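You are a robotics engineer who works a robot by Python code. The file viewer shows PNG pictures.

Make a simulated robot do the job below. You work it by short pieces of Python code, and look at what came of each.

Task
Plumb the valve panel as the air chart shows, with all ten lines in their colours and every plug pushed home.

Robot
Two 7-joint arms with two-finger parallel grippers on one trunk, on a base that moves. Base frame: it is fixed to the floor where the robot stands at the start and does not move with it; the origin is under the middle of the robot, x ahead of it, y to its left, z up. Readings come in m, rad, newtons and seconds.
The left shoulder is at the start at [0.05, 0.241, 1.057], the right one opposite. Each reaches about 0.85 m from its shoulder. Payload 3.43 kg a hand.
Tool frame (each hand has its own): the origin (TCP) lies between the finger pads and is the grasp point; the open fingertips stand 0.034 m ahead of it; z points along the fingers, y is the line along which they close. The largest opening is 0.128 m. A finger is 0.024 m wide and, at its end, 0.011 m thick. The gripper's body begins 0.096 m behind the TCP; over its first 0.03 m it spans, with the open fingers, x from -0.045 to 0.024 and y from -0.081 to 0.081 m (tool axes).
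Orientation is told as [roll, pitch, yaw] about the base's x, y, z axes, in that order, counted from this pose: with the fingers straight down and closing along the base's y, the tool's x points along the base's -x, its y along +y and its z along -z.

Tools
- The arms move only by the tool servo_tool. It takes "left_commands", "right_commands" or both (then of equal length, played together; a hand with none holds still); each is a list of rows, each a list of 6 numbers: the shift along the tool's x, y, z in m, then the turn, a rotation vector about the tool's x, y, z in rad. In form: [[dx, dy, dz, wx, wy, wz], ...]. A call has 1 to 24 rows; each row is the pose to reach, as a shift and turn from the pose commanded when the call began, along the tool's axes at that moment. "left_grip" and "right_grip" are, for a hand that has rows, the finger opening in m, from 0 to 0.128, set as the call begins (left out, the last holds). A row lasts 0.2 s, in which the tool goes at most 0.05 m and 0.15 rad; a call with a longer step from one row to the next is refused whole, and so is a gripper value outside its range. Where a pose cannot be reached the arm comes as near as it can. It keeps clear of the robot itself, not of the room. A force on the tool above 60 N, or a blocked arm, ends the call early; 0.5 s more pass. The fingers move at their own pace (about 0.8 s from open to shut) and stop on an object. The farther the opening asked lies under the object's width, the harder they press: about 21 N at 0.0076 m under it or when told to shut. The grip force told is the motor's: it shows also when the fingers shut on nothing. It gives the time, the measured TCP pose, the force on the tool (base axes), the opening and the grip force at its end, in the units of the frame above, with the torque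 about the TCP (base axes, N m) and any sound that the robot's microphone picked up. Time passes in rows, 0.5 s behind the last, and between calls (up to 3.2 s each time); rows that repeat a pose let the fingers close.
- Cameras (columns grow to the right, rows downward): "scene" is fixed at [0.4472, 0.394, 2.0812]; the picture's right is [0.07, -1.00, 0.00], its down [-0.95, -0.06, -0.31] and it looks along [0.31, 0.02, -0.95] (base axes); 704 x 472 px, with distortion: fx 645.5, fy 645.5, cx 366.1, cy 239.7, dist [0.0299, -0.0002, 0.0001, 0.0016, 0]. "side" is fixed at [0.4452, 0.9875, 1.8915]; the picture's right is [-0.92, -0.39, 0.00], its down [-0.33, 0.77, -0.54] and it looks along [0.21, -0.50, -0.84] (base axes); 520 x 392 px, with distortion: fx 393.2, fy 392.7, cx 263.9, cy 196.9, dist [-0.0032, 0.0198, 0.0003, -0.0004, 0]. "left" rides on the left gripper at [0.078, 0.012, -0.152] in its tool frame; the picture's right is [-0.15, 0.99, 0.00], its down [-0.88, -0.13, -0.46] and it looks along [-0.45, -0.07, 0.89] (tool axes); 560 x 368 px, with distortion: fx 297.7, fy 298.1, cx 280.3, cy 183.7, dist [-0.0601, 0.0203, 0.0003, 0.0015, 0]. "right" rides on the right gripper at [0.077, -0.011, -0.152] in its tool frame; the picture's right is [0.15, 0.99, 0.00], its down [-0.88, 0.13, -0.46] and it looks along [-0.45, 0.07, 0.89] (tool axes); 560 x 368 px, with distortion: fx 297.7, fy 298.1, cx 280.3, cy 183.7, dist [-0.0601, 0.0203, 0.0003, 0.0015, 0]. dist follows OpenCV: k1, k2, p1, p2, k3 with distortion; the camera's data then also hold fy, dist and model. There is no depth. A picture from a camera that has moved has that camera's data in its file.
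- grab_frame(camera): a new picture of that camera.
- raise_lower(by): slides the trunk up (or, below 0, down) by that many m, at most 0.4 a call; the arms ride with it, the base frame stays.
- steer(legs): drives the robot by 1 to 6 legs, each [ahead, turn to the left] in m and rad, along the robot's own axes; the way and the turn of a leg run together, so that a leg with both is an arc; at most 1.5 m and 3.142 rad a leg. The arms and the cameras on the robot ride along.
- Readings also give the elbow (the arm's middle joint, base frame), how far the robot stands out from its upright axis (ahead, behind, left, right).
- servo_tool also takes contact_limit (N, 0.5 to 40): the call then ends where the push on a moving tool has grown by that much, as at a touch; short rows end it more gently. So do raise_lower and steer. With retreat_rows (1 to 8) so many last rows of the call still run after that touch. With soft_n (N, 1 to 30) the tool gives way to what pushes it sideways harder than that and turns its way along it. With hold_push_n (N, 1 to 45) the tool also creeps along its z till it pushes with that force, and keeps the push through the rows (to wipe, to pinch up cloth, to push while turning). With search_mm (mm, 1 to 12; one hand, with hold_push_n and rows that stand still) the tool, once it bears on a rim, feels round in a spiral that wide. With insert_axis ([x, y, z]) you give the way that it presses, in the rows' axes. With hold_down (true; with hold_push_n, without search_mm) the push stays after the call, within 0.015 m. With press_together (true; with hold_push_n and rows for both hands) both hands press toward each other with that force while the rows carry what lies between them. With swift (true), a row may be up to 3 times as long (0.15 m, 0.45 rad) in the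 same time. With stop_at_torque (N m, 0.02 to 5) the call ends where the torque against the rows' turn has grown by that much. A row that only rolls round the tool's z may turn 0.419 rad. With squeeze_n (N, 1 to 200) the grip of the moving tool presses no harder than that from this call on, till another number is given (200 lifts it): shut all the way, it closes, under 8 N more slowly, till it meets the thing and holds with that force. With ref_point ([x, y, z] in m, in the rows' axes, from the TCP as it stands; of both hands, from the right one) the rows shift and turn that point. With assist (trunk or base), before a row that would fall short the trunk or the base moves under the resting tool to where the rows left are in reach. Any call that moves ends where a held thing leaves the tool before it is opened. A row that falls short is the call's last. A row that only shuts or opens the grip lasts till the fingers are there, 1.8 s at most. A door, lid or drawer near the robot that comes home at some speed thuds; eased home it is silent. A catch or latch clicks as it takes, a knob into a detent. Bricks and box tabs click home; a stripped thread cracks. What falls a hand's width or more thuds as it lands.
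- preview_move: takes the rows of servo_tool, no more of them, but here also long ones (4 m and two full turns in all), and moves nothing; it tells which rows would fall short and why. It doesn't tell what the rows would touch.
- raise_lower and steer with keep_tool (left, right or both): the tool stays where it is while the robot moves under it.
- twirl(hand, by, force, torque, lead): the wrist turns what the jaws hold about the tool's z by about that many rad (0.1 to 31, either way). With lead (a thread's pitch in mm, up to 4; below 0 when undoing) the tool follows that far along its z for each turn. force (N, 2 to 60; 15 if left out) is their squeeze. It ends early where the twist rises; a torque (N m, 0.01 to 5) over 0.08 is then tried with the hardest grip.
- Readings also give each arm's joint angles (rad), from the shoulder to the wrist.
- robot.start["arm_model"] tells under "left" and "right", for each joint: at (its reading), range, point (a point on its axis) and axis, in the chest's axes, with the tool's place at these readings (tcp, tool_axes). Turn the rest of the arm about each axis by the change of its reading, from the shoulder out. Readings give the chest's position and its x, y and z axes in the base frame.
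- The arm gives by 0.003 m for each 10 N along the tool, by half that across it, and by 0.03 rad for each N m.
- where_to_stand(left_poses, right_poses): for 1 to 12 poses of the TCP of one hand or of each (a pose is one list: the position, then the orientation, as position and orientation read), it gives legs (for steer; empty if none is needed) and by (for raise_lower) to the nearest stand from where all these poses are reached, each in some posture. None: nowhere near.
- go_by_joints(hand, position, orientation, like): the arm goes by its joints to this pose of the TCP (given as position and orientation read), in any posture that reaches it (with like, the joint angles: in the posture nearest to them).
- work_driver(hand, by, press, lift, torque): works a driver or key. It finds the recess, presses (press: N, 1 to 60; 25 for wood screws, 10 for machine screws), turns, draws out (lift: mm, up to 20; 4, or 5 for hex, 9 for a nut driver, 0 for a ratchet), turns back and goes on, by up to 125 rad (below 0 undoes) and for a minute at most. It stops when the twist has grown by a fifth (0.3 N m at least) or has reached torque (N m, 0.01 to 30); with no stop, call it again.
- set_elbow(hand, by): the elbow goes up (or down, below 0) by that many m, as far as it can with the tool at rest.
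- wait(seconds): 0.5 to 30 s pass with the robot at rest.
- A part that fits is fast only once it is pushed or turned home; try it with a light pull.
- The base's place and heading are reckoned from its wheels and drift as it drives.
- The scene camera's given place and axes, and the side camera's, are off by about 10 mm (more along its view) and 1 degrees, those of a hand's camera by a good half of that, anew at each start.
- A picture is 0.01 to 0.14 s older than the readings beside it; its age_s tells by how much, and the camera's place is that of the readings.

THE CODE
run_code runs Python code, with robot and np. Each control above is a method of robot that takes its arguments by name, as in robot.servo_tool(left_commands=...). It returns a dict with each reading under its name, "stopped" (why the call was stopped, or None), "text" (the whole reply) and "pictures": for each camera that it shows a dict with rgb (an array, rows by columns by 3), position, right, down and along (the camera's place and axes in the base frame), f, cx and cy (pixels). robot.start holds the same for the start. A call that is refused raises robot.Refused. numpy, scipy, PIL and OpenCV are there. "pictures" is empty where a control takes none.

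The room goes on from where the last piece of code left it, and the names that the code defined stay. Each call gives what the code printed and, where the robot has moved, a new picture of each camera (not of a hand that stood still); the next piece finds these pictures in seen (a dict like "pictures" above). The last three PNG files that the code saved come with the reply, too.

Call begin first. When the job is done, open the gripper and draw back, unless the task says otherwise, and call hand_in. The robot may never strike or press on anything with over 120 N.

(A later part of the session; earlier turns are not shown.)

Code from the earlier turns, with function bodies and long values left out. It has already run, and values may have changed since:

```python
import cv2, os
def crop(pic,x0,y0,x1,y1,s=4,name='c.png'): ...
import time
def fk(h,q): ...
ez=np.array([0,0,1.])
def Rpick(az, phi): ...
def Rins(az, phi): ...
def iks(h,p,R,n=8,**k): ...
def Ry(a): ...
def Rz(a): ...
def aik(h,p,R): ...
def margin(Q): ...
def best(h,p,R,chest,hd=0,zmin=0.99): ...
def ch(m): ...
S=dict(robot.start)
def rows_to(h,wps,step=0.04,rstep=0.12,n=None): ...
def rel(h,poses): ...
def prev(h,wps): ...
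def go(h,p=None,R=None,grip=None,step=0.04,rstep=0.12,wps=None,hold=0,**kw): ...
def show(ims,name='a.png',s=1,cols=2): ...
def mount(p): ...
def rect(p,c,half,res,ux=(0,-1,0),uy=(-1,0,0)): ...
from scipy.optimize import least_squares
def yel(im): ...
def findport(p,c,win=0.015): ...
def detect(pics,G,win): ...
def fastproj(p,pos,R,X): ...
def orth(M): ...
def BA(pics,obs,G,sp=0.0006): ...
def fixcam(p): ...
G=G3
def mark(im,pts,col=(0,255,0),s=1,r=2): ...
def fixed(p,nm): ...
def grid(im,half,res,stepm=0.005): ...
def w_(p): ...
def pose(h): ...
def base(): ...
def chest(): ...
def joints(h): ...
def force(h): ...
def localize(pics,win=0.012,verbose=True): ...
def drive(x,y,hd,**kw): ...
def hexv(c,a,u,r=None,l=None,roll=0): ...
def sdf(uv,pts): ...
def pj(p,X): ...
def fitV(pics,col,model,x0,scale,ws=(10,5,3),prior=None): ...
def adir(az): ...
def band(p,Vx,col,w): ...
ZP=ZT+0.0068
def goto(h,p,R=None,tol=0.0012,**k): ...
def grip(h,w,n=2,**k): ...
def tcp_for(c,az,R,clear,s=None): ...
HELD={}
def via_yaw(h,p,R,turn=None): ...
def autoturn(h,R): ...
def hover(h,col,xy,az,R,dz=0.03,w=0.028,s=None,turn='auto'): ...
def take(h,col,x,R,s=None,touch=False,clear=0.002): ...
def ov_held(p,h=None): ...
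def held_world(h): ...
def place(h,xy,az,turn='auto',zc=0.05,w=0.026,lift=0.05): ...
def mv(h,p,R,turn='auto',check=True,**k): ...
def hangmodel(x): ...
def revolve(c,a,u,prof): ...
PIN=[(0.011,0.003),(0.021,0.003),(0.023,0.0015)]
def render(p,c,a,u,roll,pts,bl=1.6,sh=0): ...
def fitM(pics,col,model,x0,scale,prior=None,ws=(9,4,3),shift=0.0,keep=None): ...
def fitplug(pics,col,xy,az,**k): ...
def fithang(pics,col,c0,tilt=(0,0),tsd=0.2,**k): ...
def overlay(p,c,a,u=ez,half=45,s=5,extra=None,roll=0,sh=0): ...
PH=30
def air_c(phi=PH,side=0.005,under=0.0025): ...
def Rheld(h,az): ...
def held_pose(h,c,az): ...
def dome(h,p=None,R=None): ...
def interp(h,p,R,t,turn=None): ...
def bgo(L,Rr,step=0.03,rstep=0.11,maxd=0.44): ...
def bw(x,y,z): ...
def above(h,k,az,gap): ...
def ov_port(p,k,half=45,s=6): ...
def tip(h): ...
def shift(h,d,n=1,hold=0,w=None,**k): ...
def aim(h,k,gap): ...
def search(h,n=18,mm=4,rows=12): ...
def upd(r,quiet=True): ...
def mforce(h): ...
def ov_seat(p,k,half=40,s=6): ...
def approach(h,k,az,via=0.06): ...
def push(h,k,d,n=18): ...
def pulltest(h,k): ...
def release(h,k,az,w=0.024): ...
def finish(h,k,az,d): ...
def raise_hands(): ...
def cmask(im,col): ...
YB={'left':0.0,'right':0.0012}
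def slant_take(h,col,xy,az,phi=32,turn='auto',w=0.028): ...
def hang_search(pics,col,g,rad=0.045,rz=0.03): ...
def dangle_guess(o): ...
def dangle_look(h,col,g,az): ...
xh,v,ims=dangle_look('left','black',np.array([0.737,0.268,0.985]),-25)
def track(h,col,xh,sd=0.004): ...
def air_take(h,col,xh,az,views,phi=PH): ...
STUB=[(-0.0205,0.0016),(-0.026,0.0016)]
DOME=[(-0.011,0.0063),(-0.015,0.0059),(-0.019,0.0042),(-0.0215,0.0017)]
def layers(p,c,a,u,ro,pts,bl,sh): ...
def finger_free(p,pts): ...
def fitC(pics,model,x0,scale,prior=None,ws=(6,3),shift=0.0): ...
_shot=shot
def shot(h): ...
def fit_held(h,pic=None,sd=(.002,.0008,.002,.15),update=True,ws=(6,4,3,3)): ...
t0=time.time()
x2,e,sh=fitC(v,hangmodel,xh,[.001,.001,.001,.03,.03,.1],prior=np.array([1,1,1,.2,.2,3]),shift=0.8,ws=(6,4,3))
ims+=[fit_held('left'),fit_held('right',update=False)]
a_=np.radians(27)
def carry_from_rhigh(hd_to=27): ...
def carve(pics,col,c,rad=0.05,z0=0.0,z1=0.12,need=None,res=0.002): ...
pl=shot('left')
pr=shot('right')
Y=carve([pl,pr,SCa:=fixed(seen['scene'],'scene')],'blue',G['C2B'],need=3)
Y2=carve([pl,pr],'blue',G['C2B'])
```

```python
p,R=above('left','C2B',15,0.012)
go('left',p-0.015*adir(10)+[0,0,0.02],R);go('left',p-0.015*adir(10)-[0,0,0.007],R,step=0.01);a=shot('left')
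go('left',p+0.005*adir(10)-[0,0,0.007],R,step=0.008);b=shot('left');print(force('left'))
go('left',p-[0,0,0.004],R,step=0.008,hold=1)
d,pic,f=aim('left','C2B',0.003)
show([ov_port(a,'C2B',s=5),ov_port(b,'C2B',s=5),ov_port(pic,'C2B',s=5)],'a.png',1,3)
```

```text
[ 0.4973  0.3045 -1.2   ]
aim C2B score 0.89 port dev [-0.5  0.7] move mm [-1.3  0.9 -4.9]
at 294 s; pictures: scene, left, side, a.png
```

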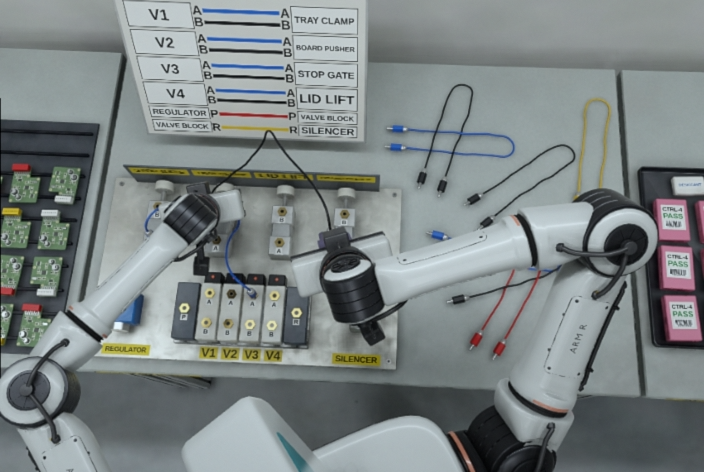

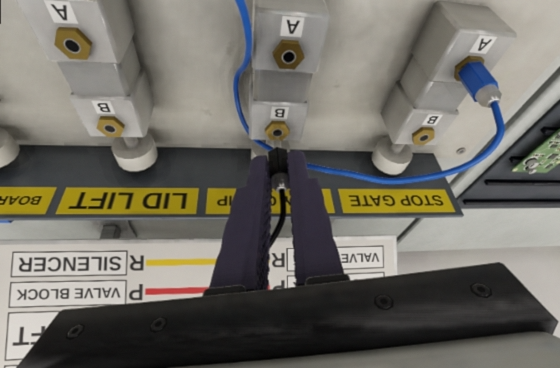

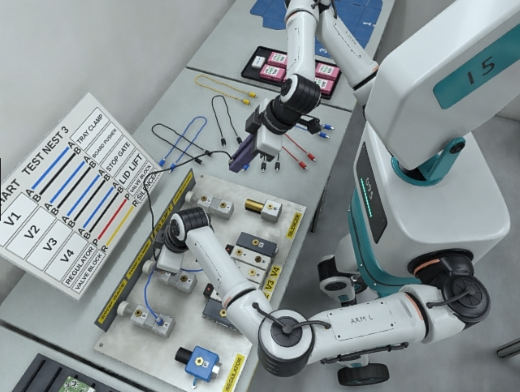

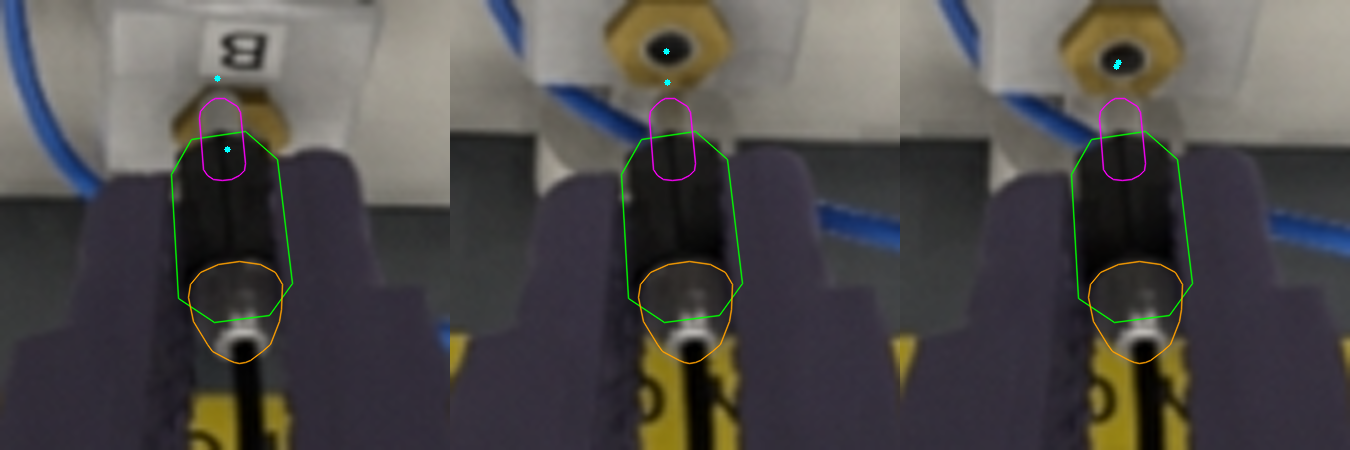

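```python
show(finish('left','C2B',15,d),'a.png')
```

```text
STOP: stopped in row 12 (left hand): it sank and bears again, or is held from two sides; the commanded pose is now t
NOTE: the left tool went since the first touch: [-0.0042, -0.0012, -0.0134]
NOTE: heard: snap
depth [ -4.   -0.2 -10. ] F [-2.2981 -0.2209  2.1   ] snap True
pull -4.1 rise mm 0.0
C2B DONE
at 307 s; pictures: scene, left, side, a.png
```

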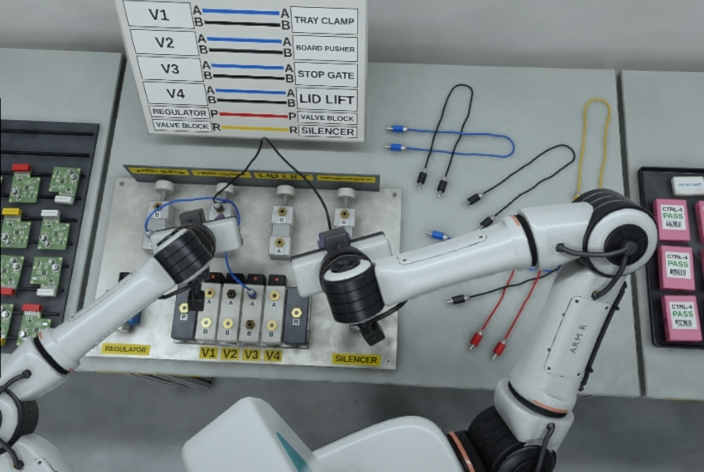

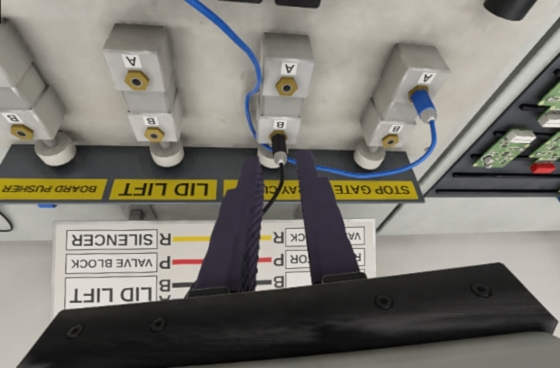

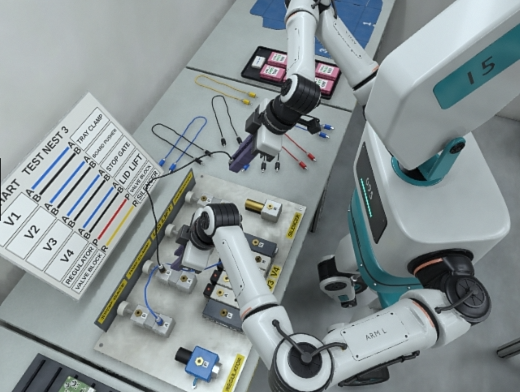

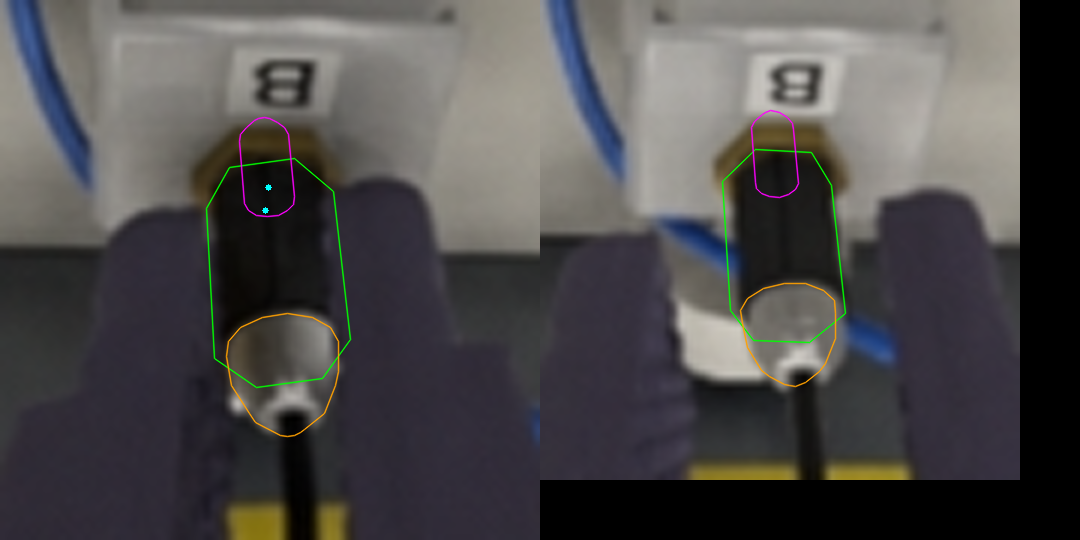

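```python
def park_left():
    p=pose('left')[0];go('left',[p[0]-0.03,p[1],max(p[2]+0.06,1.1)]);mv('left',[0.62,0.95,1.15],Rins(30,20))
park_left()
mv('right',*held_pose('right',[0.68,0.62,1.10],25),step=0.025)
d,pic,f=approach('right','V1B',25)
show([ov_port(pic,'V1B')],'a.png');print(joints('right'))
```

```text
OFF left 0.0036 0.003
aim V1B score 0.88 port dev [-0.6  2.1] move mm [-0.2 -0.2 -4.3]
aim V1B score 0.88 port dev [-0.1  1.2] move mm [ 0.8 -0.5 -5.9]
[ 1.99  -0.253 -1.944  1.686 -1.745  1.271 -1.119]
at 316 s; pictures: scene, right, left, side, a.png
```

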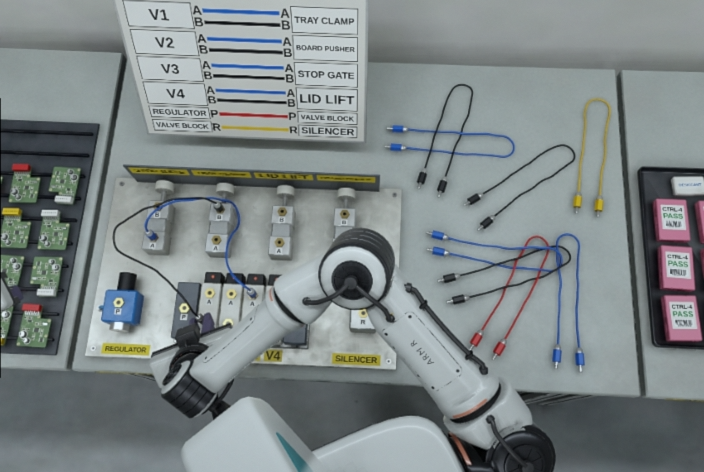

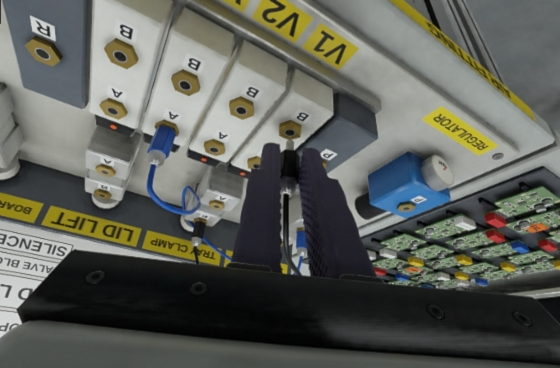

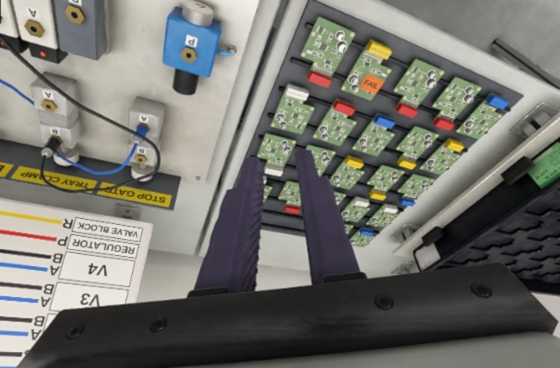

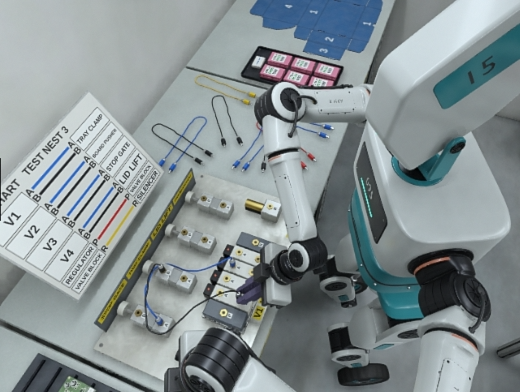

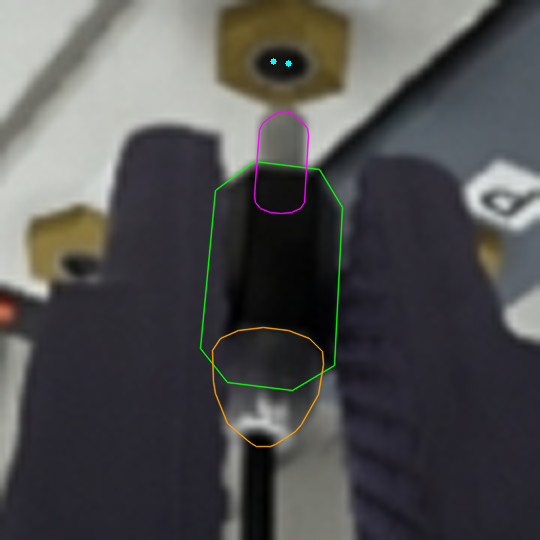

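```python
print(S['right_elbow'])
show(finish('right','V1B',25,d),'a.png')
if 'right' not in HELD:
    raise_hands();drive(0.31,0.40,0);localize([shot('left')],0.014)
```

```text
[0.6661, 0.4179, 1.3049]
STOP: stopped in row 12 (right hand): it sank and bears again, or is held from two sides; the commanded pose is now 
NOTE: the right tool went since the first touch: [-0.001, -0.0004, -0.0095]
NOTE: heard: snap
depth [ -0.5   2.  -13.2] F [-0.5027  0.2955  2.4   ] snap True
pull -6.0 rise mm 0.1
V1B DONE
base [0.3081 0.4004 0.4051]
localize ['P', 'V1A', 'V2A', 'V4A', 'V4B', 'R'] corr [ 0.0004 -0.0016 -0.008 ] res mm 0.64 base [ 0.3085  0.3988 -0.0505]
at 331 s; pictures: scene, right, left, side, a.png
```

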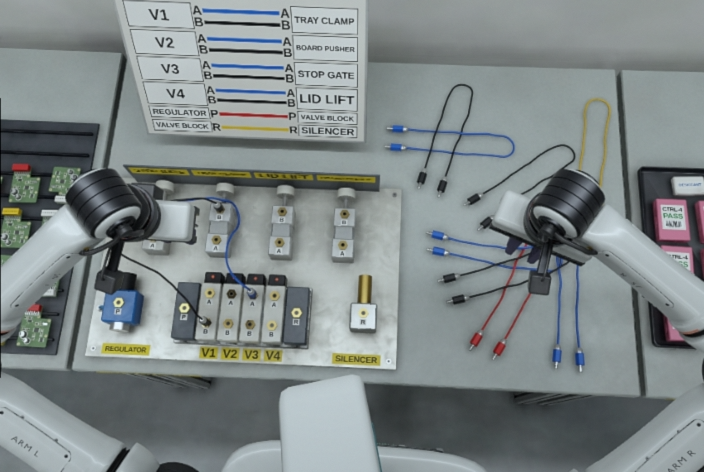

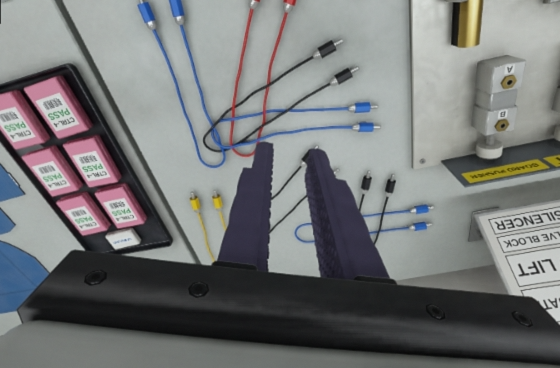

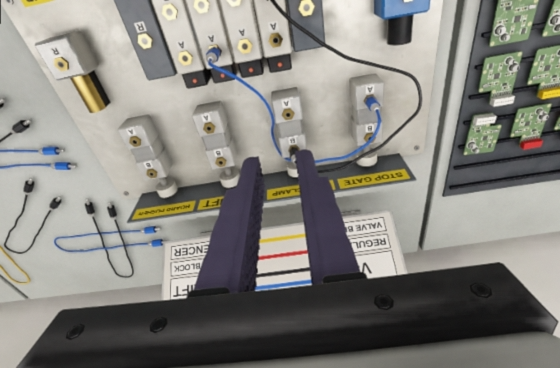

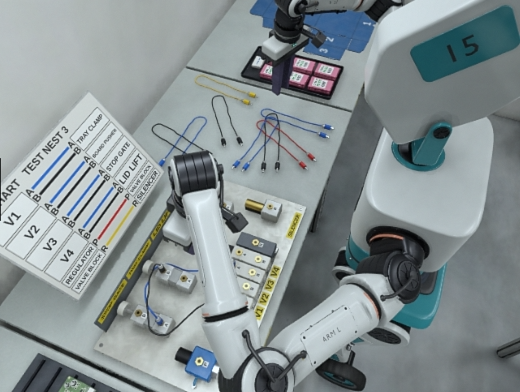

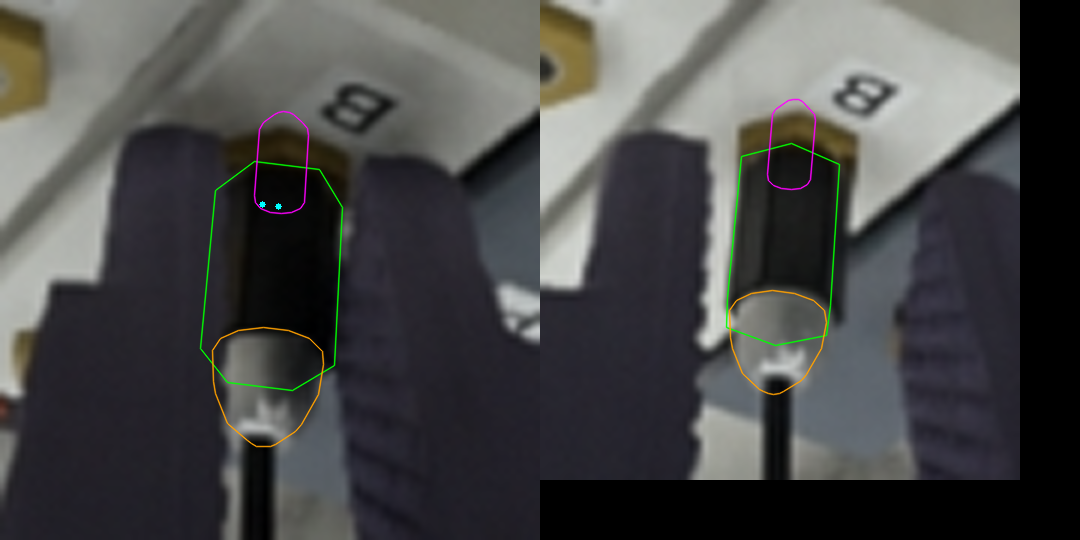

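```python
def relocate(h,col,xy,az,to,az2,elev=90,zc=0.035,flip=True):
    f=180 if flip else 0
    x,pic=hover(h,col,xy,az,Rpick(az-f,elev),w=0.026);ims=[overlay(pic,np.r_[x[:2],ZP],adir(x[2]))]
    if np.linalg.norm(x[:2]-np.array(xy))>0.012: raise RuntimeError('plug not where expected')
    take(h,col,x,Rpick(x[2]-f,elev),clear=0.0015 if elev>85 else 0.001)
    go(h,pose(h)[0]+[0,0,zc],step=0.02)
    if S[h+'_gripper_width']<0.011: raise RuntimeError('lost it')
    place(h,to,az2,zc=zc)
    pic=shot(h);x,e=fitplug(pic,col,to,az2);print('laid',x,round(e,2),joints(h));ims.append(overlay(pic,np.r_[x[:2],ZP],adir(x[2])));return x,ims
x,ims=relocate('right','blue',(0.632,0.017),180,(0.66,-0.005),140)
go('right',pose('right')[0]+[0,0,0.03])
mv('right',pose('right')[0],Rpick(110,75),turn=1)
ims+=slant_take('right','blue',x[:2],x[2]);show(ims,'a.png',1,3);print(joints('right'))
```

```text
OFF right 0.003 0.002
plug [  0.6337   0.015  181.8555] rms 0.07 moved mm [ 1.7 -2. ]
grip 0.015 21.6 c [-0.001   0.      0.0303] a [-1.  0.  0.] F [-0.2002  0.1998 -0.1   ]
placed F [-0.4007  0.5996  0.5   ]
laid [  0.655   -0.0045 163.0373] 0.07 [ 1.695  1.51  -1.735  2.079 -1.585  1.527  1.265]
plug [  0.6582  -0.0018 163.1659] rms 0.06 moved mm [3.2 2.6]
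OFF right 0.0031 0.01
OFF right 0.0037 0.006
STOP: stopped in row 7 (right hand): the force on the tool changed by as much as was asked; the commanded pose now l
touch dz mm -0.9
in tool [-0.005   0.0004  0.0326] [ 0.5336 -0.0077  0.8457] rms 0.1 s mm -2.6
grip 0.0145 21.3
[ 1.662  0.668 -2.519  0.817 -0.641  2.021 -2.962]
at 362 s; pictures: scene, right, side, a.png
```

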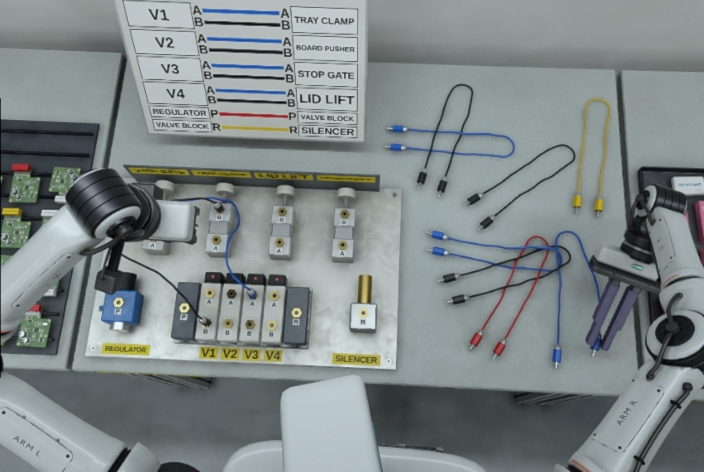

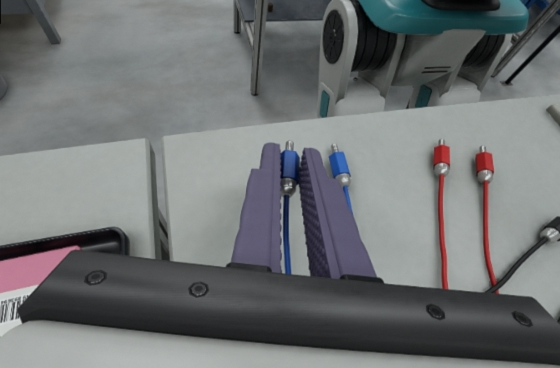

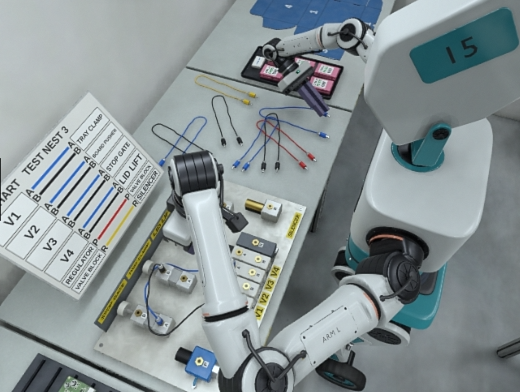

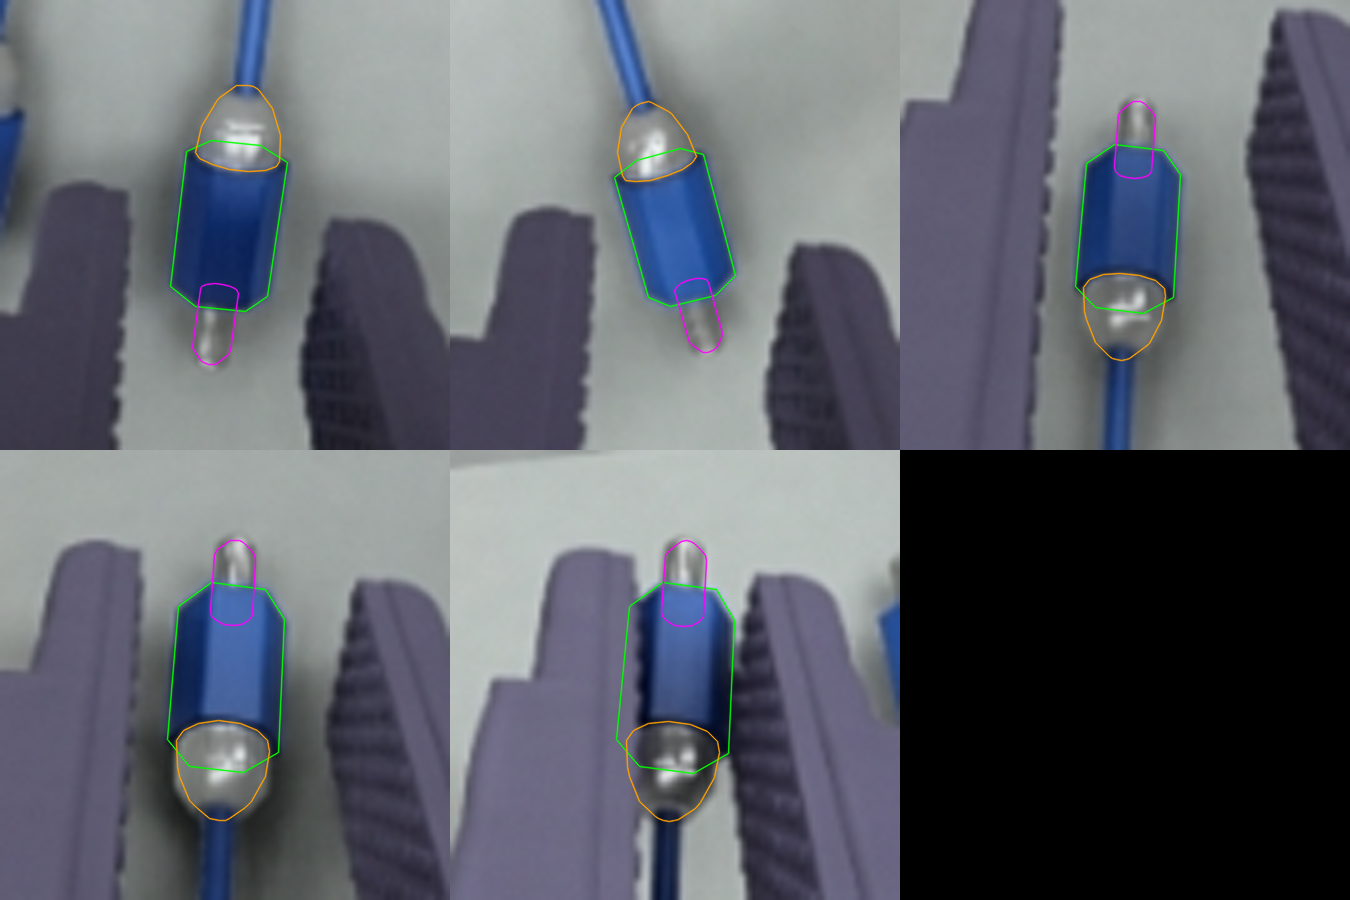

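```python
def tubes(s=3): 
    p=shot('scene');return cv2.resize(p['rgb'][70:390,380:660],None,fx=s,fy=s,interpolation=cv2.INTER_CUBIC)
mv('right',[0.72,-0.01,1.07],Rpick(115,35),step=0.02);i1=tubes(2)
mv('right',[0.84,0.0,1.19],Rpick(70,25),step=0.02);i2=tubes(2)
mv('right',[0.90,0.02,1.27],Rpick(50,20),step=0.015);i3=tubes(2)
show([i1,i2,i3],'a.png',1,3);crop(shot('side'),130,60,360,200,5,'b.png')
```

```text
Traceback (most recent call last):
  File "code64", line 4, in <module>
    mv('right',[0.72,-0.01,1.07],Rpick(115,35),step=0.02);i1=tubes(2)
    ~~^^^^^^^^^^^^^^^^^^^^^^^^^^^^^^^^^^^^^^^^^^^^^^^^^^^
  File "code30", line 9, in mv
    if 'every row' not in t: raise RuntimeError(t)
                             ^^^^^^^^^^^^^^^^^^^^^
RuntimeError: right hand would fall short: row 1, 2, 3 (row 1: joint 3, 6, 7 at its end (1 is at the shoulder); short by 0.05 m and 0.279 rad; another posture of the arm reaches the last pose; with assist the robot looks for a place from which the rows are in reach)
at 362 s; pictures: scene, side
```

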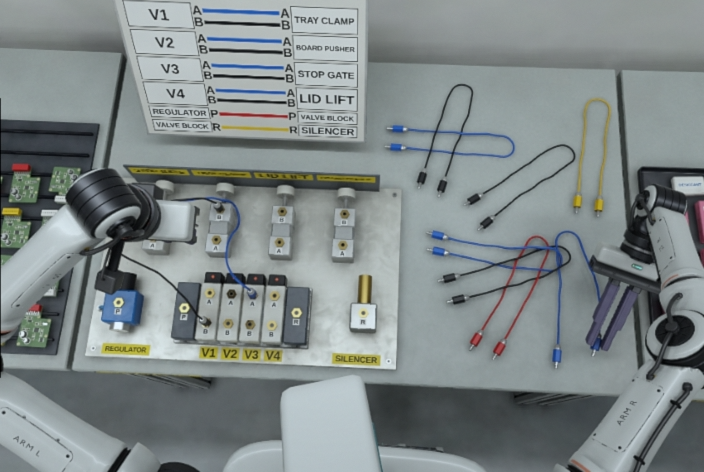

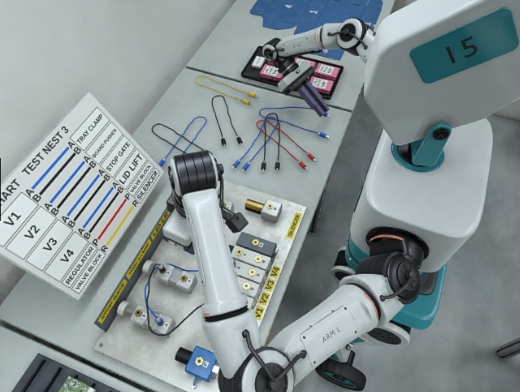

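```python
mv('right',pose('right')[0]+[0,-0.01,0.02],Rpick(115,48),step=0.02);print(joints('right'))
mv('right',[0.72,-0.01,1.07],Rpick(95,40),step=0.02);i1=tubes(2)
mv('right',[0.84,0.0,1.19],Rpick(60,25),step=0.02);i2=tubes(2)
mv('right',[0.90,0.02,1.27],Rpick(40,20),step=0.015);i3=tubes(2)
show([i1,i2,i3],'a.png',1,3);crop(shot('side'),130,60,360,200,5,'b.png')
```

```text
[ 1.819  1.285 -2.142  1.3   -0.764  1.642 -2.119]
at 371 s; pictures: scene, right, side, a.png, b.png
```

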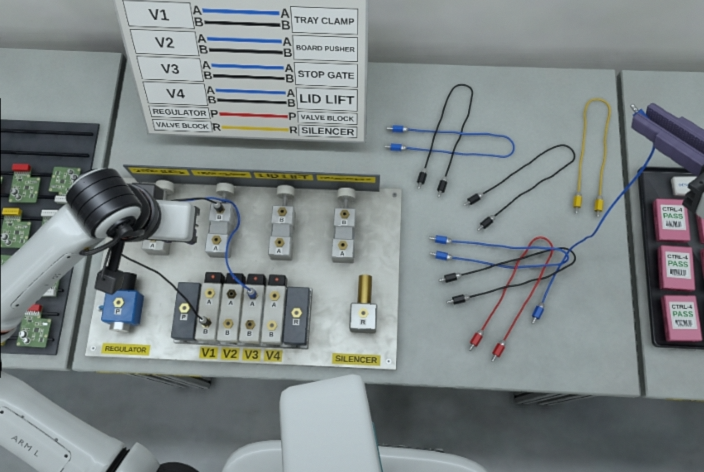

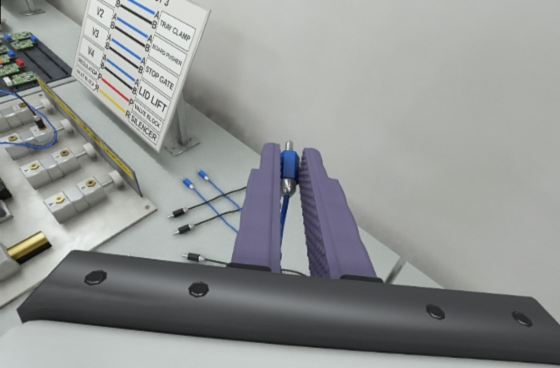

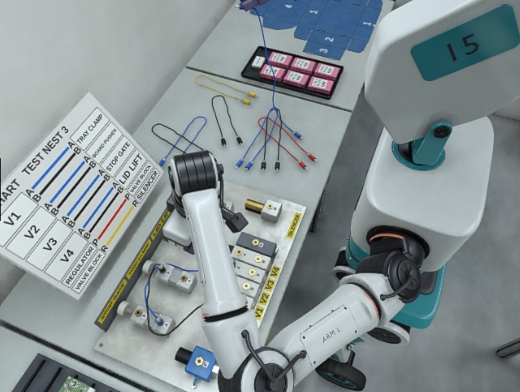

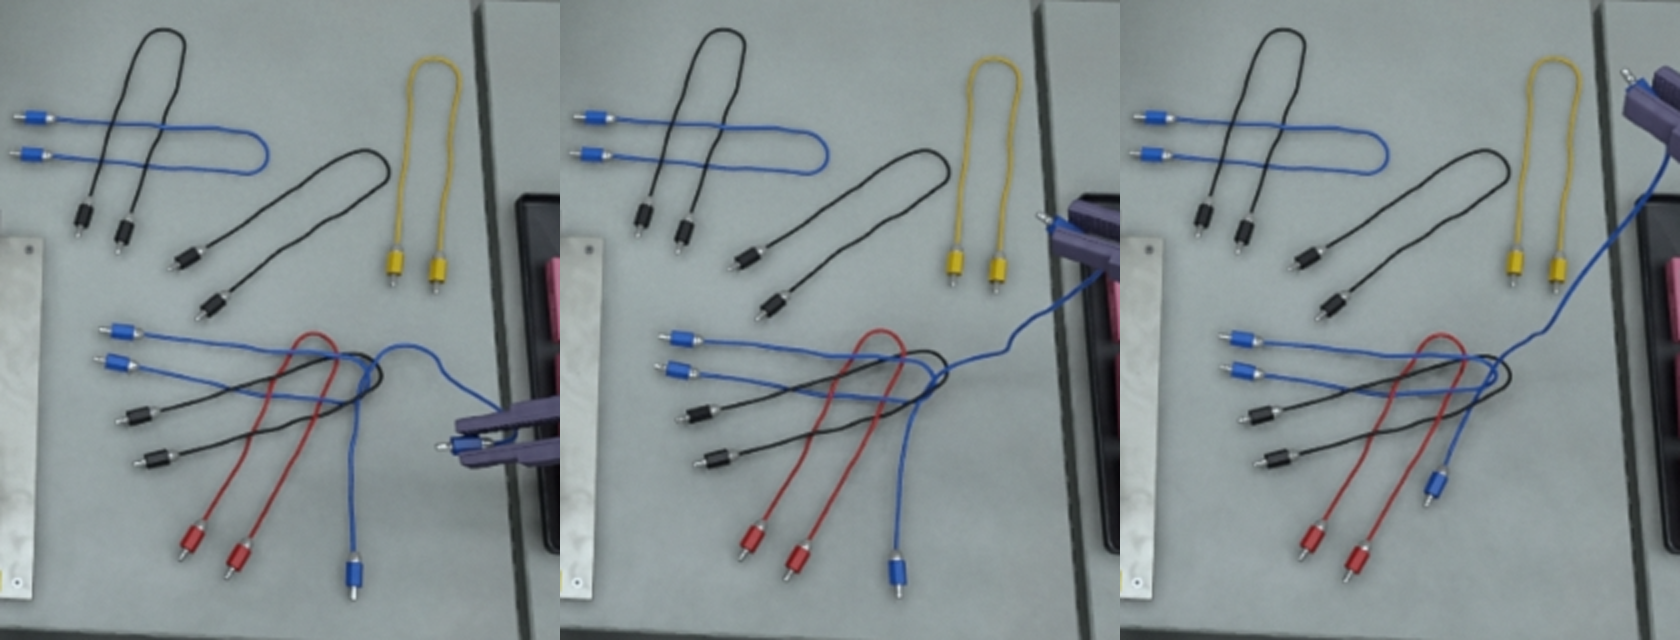

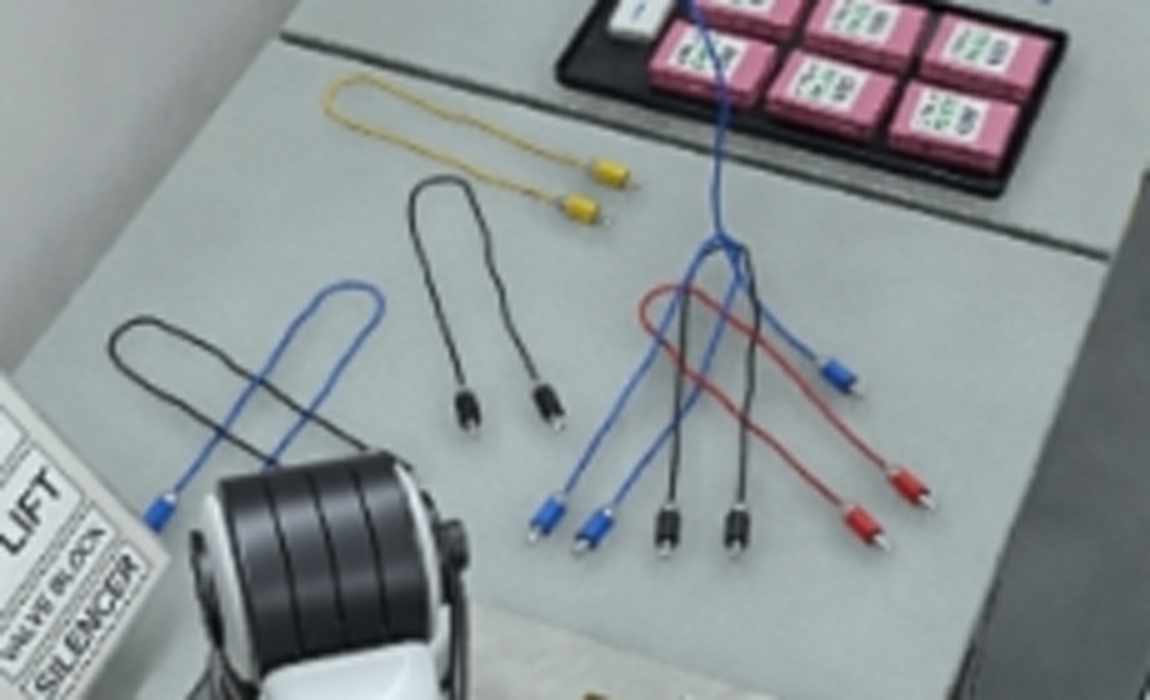

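```python
mv('right',[0.89,0.03,1.35],Rpick(40,15),step=0.012);i1=tubes(2)
mv('right',[0.87,0.05,1.41],Rpick(40,15),step=0.01);i2=tubes(2)
mv('right',[0.85,0.07,1.47],Rpick(40,15),step=0.01);i3=tubes(2)
show([i1,i2,i3],'a.png',1,3);crop(shot('side'),130,60,360,200,5,'b.png')
```

```text
OFF right 0.0032 0.006
OFF right 0.0032 0.005
at 378 s; pictures: scene, right, side, a.png, b.png
```

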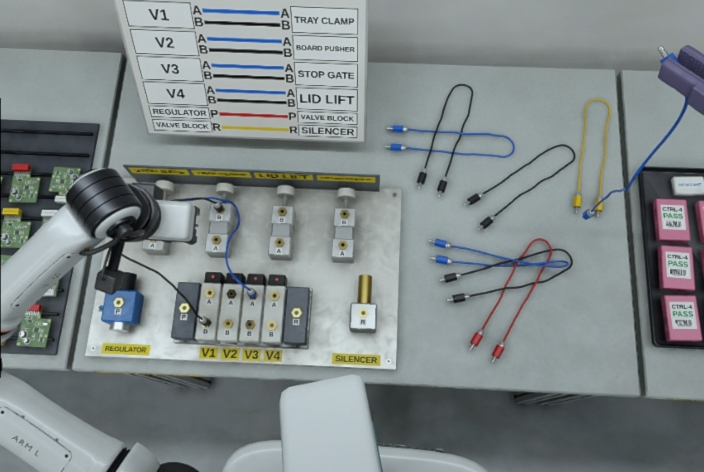

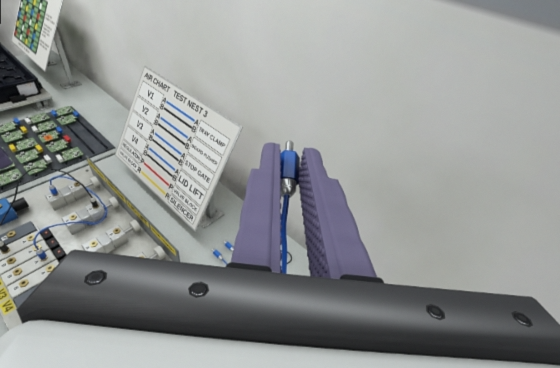

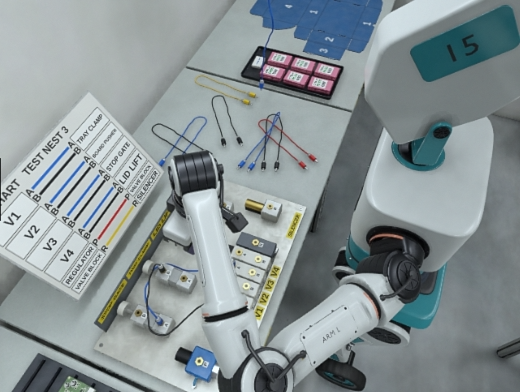

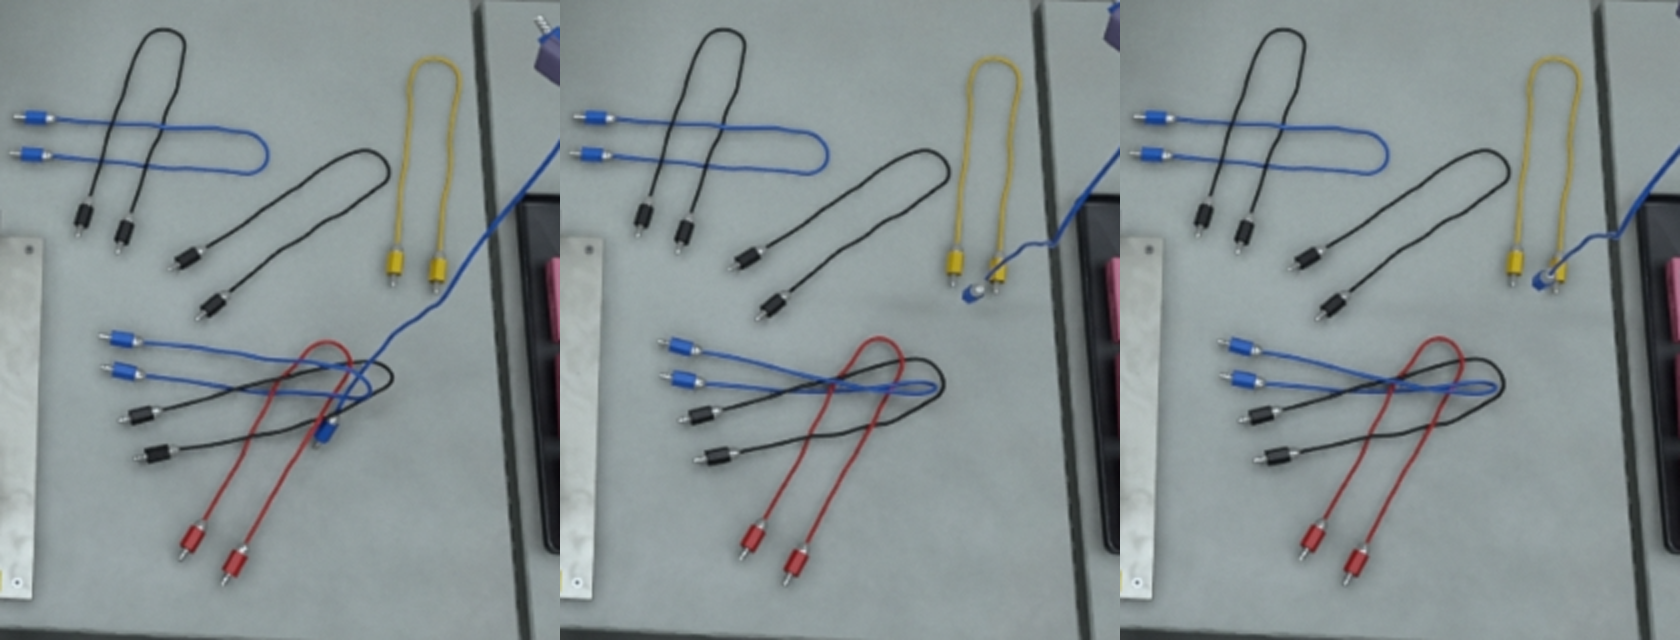

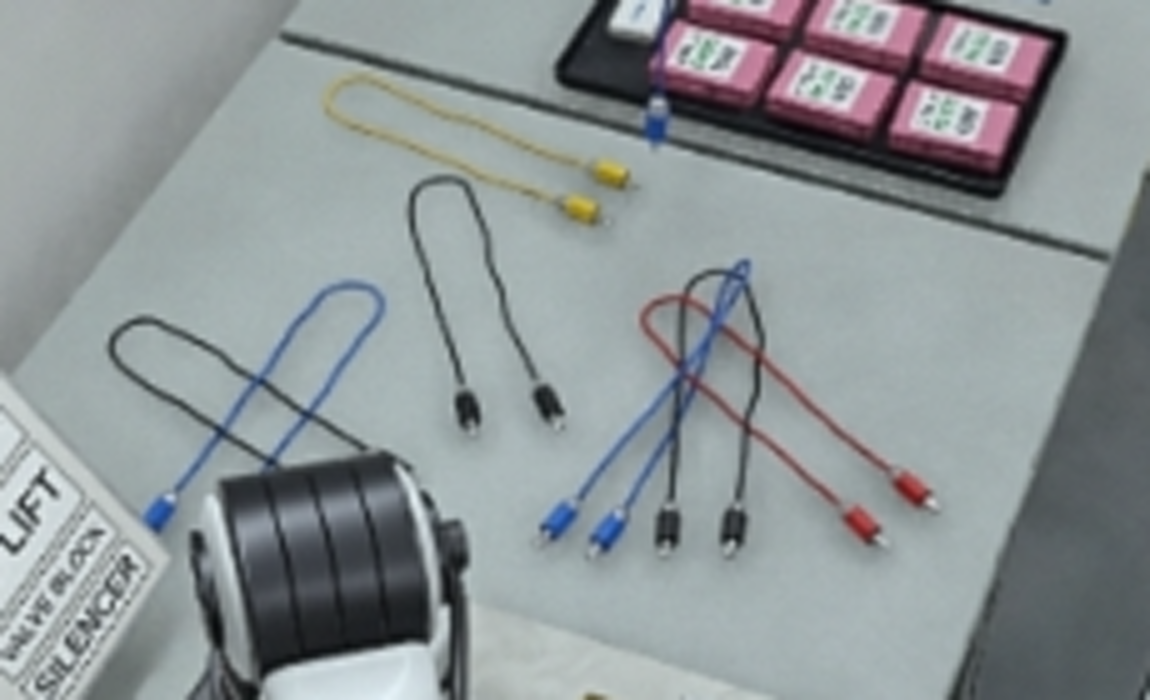

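```python
_cm2=cmask
def cmask(im,col):
    if col!='blackH': return _cm2(im,col)
    f=im.astype('f4');L=f.mean(2);return np.clip((88-L)/40,0,1)*(1-np.clip((f[...,2]-f[...,1]-5)/6,0,1))
def hc(col): return 'blackH' if col=='black' else col
def vmodel(x): return np.array(x[:3]),-ez,np.array([1.,0,0]),x[3]
def fitvert(pics,col,c0,ws=(9,4,3)):
    return min((fitM(pics,hc(col),vmodel,[*c0[:3],roll],[.001,.001,.001,.1],prior=np.array([1,1,1,3]),shift=0.8,ws=ws,keep=finger_free) for roll in (0,0.52)),key=lambda r:r[1])
def dangle_look(h,col,g,az,rad=0.06):
    ct,at=air_c();R=Rins(az,PH);sg=1 if h=='left' else -1
    mv(h,g-R@ct-0.085*adir(az)+[0,0,0.03],R,grip=0.125,hold=1);v=[shot(h)]
    R2=Rins(az+sg*30,PH);go(h,g-R2@ct-0.08*adir(az+sg*30)+[0,0,0.01],R2,hold=1);v.append(shot(h))
    c0,s=hang_search(v,hc(col),g,rad);xh,e,sh=fitvert(v,col,c0);print('search',c0,s,'fit',xh,round(e,2),'shifts',np.round(sh,1),'vs guess mm',np.round((xh[:3]-g)*1000))
    ok=s.min()>0.5 and e<0.25 and np.abs(sh).max()<2
    return xh,v,ok,[overlay(p,*vmodel(xh)[:3],roll=xh[3],sh=sh[2*i:2*i+2]) for i,p in enumerate(v)]
def air_take(h,col,xh,az,views,phi=PH):
    ct,at=air_c(phi);ct=ct+[0,YB[h],0];c=xh[:3];R=Rins(az,phi)
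    go(h,c-R@ct-0.04*adir(az),R,grip=0.05,step=0.02,hold=1);v1=shot(h)
    x,e,_=fitM([v1],hc(col),vmodel,xh,[.001,.001,.001,.1],prior=np.array([.01,.01,.001,1]),keep=finger_free)
    mvd=np.linalg.norm(np.cross(x[:3]-c,(c-v1['position'])/np.linalg.norm(c-v1['position'])))
    if mvd>0.004: print('plug has moved',mvd);return [overlay(v1,*vmodel(x)[:3],roll=x[3])]
    goto(h,c-R@ct,R,step=0.01,hold=1);v2=shot(h);vs=list(views)+[v1,v2]
    x,e,sh=fitM(vs,hc(col),vmodel,xh,[.001,.001,.001,.1],prior=np.array([1,1,1,3]),shift=0.8,ws=(5,3),keep=finger_free)
    c,a,u,ro=vmodel(x);dep=(c-v2['position'])@v2['along'];c=c+(sh[-2]*v2['right']+sh[-1]*v2['down'])*dep/v2['f']
    d=v2['tR'].T@(c-v2['tp'])-ct;print('in tool err mm',np.round(d*1000,1),'rms',round(e,2),'shifts',np.round(sh,1))
    im=overlay(v2,c,a,u,roll=ro)
    if np.linalg.norm(d)>0.006: print('too far off');return [im]
    if np.linalg.norm(d)>0.0015: upd(robot.servo_tool(**{h+'_commands':[list(map(float,np.r_[d,0,0,0]))]*2}));d=d*0
    grip(h,0.0,3);c=ct+d;c[1]=YB[h];a=v2['tR'].T@a;a[1]=0
    HELD[h]=dict(c=c,a=a/np.linalg.norm(a),col=col);print('grip',S[h+'_gripper_width'],S[h+'_grip_force'])
    HELD[h]['ref']=shot(h);return [im,ov_held(HELD[h]['ref'])]
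def second_plug(col):
    mv('right',[0.76,0.34,1.47],Rpick(70,15),step=0.018);upd(robot.wait(seconds=6))
    g=dangle_guess('right')+[-0.01,-0.02,0.005]
    xh,v,ok,ims=dangle_look('left',col,g,-25)
    if ok: ims+=air_take('left',col,xh,-12,v)
    else: show(v,'b.png')
    return xh,v,ims
xh,v,ims=second_plug('blue');show(ims,'a.png',1,4)
```

```text
OFF right 0.0038 0.01
search [0.7623 0.3138 0.9844] [0.7541 0.7162] fit [0.7714 0.3093 0.9783 0.7592] 0.13 shifts [-0.8  0.5  4.4 -0.3] vs guess mm [ 25.   1. -10.]
at 395 s; pictures: scene, right, left, side, b.png, a.png
```

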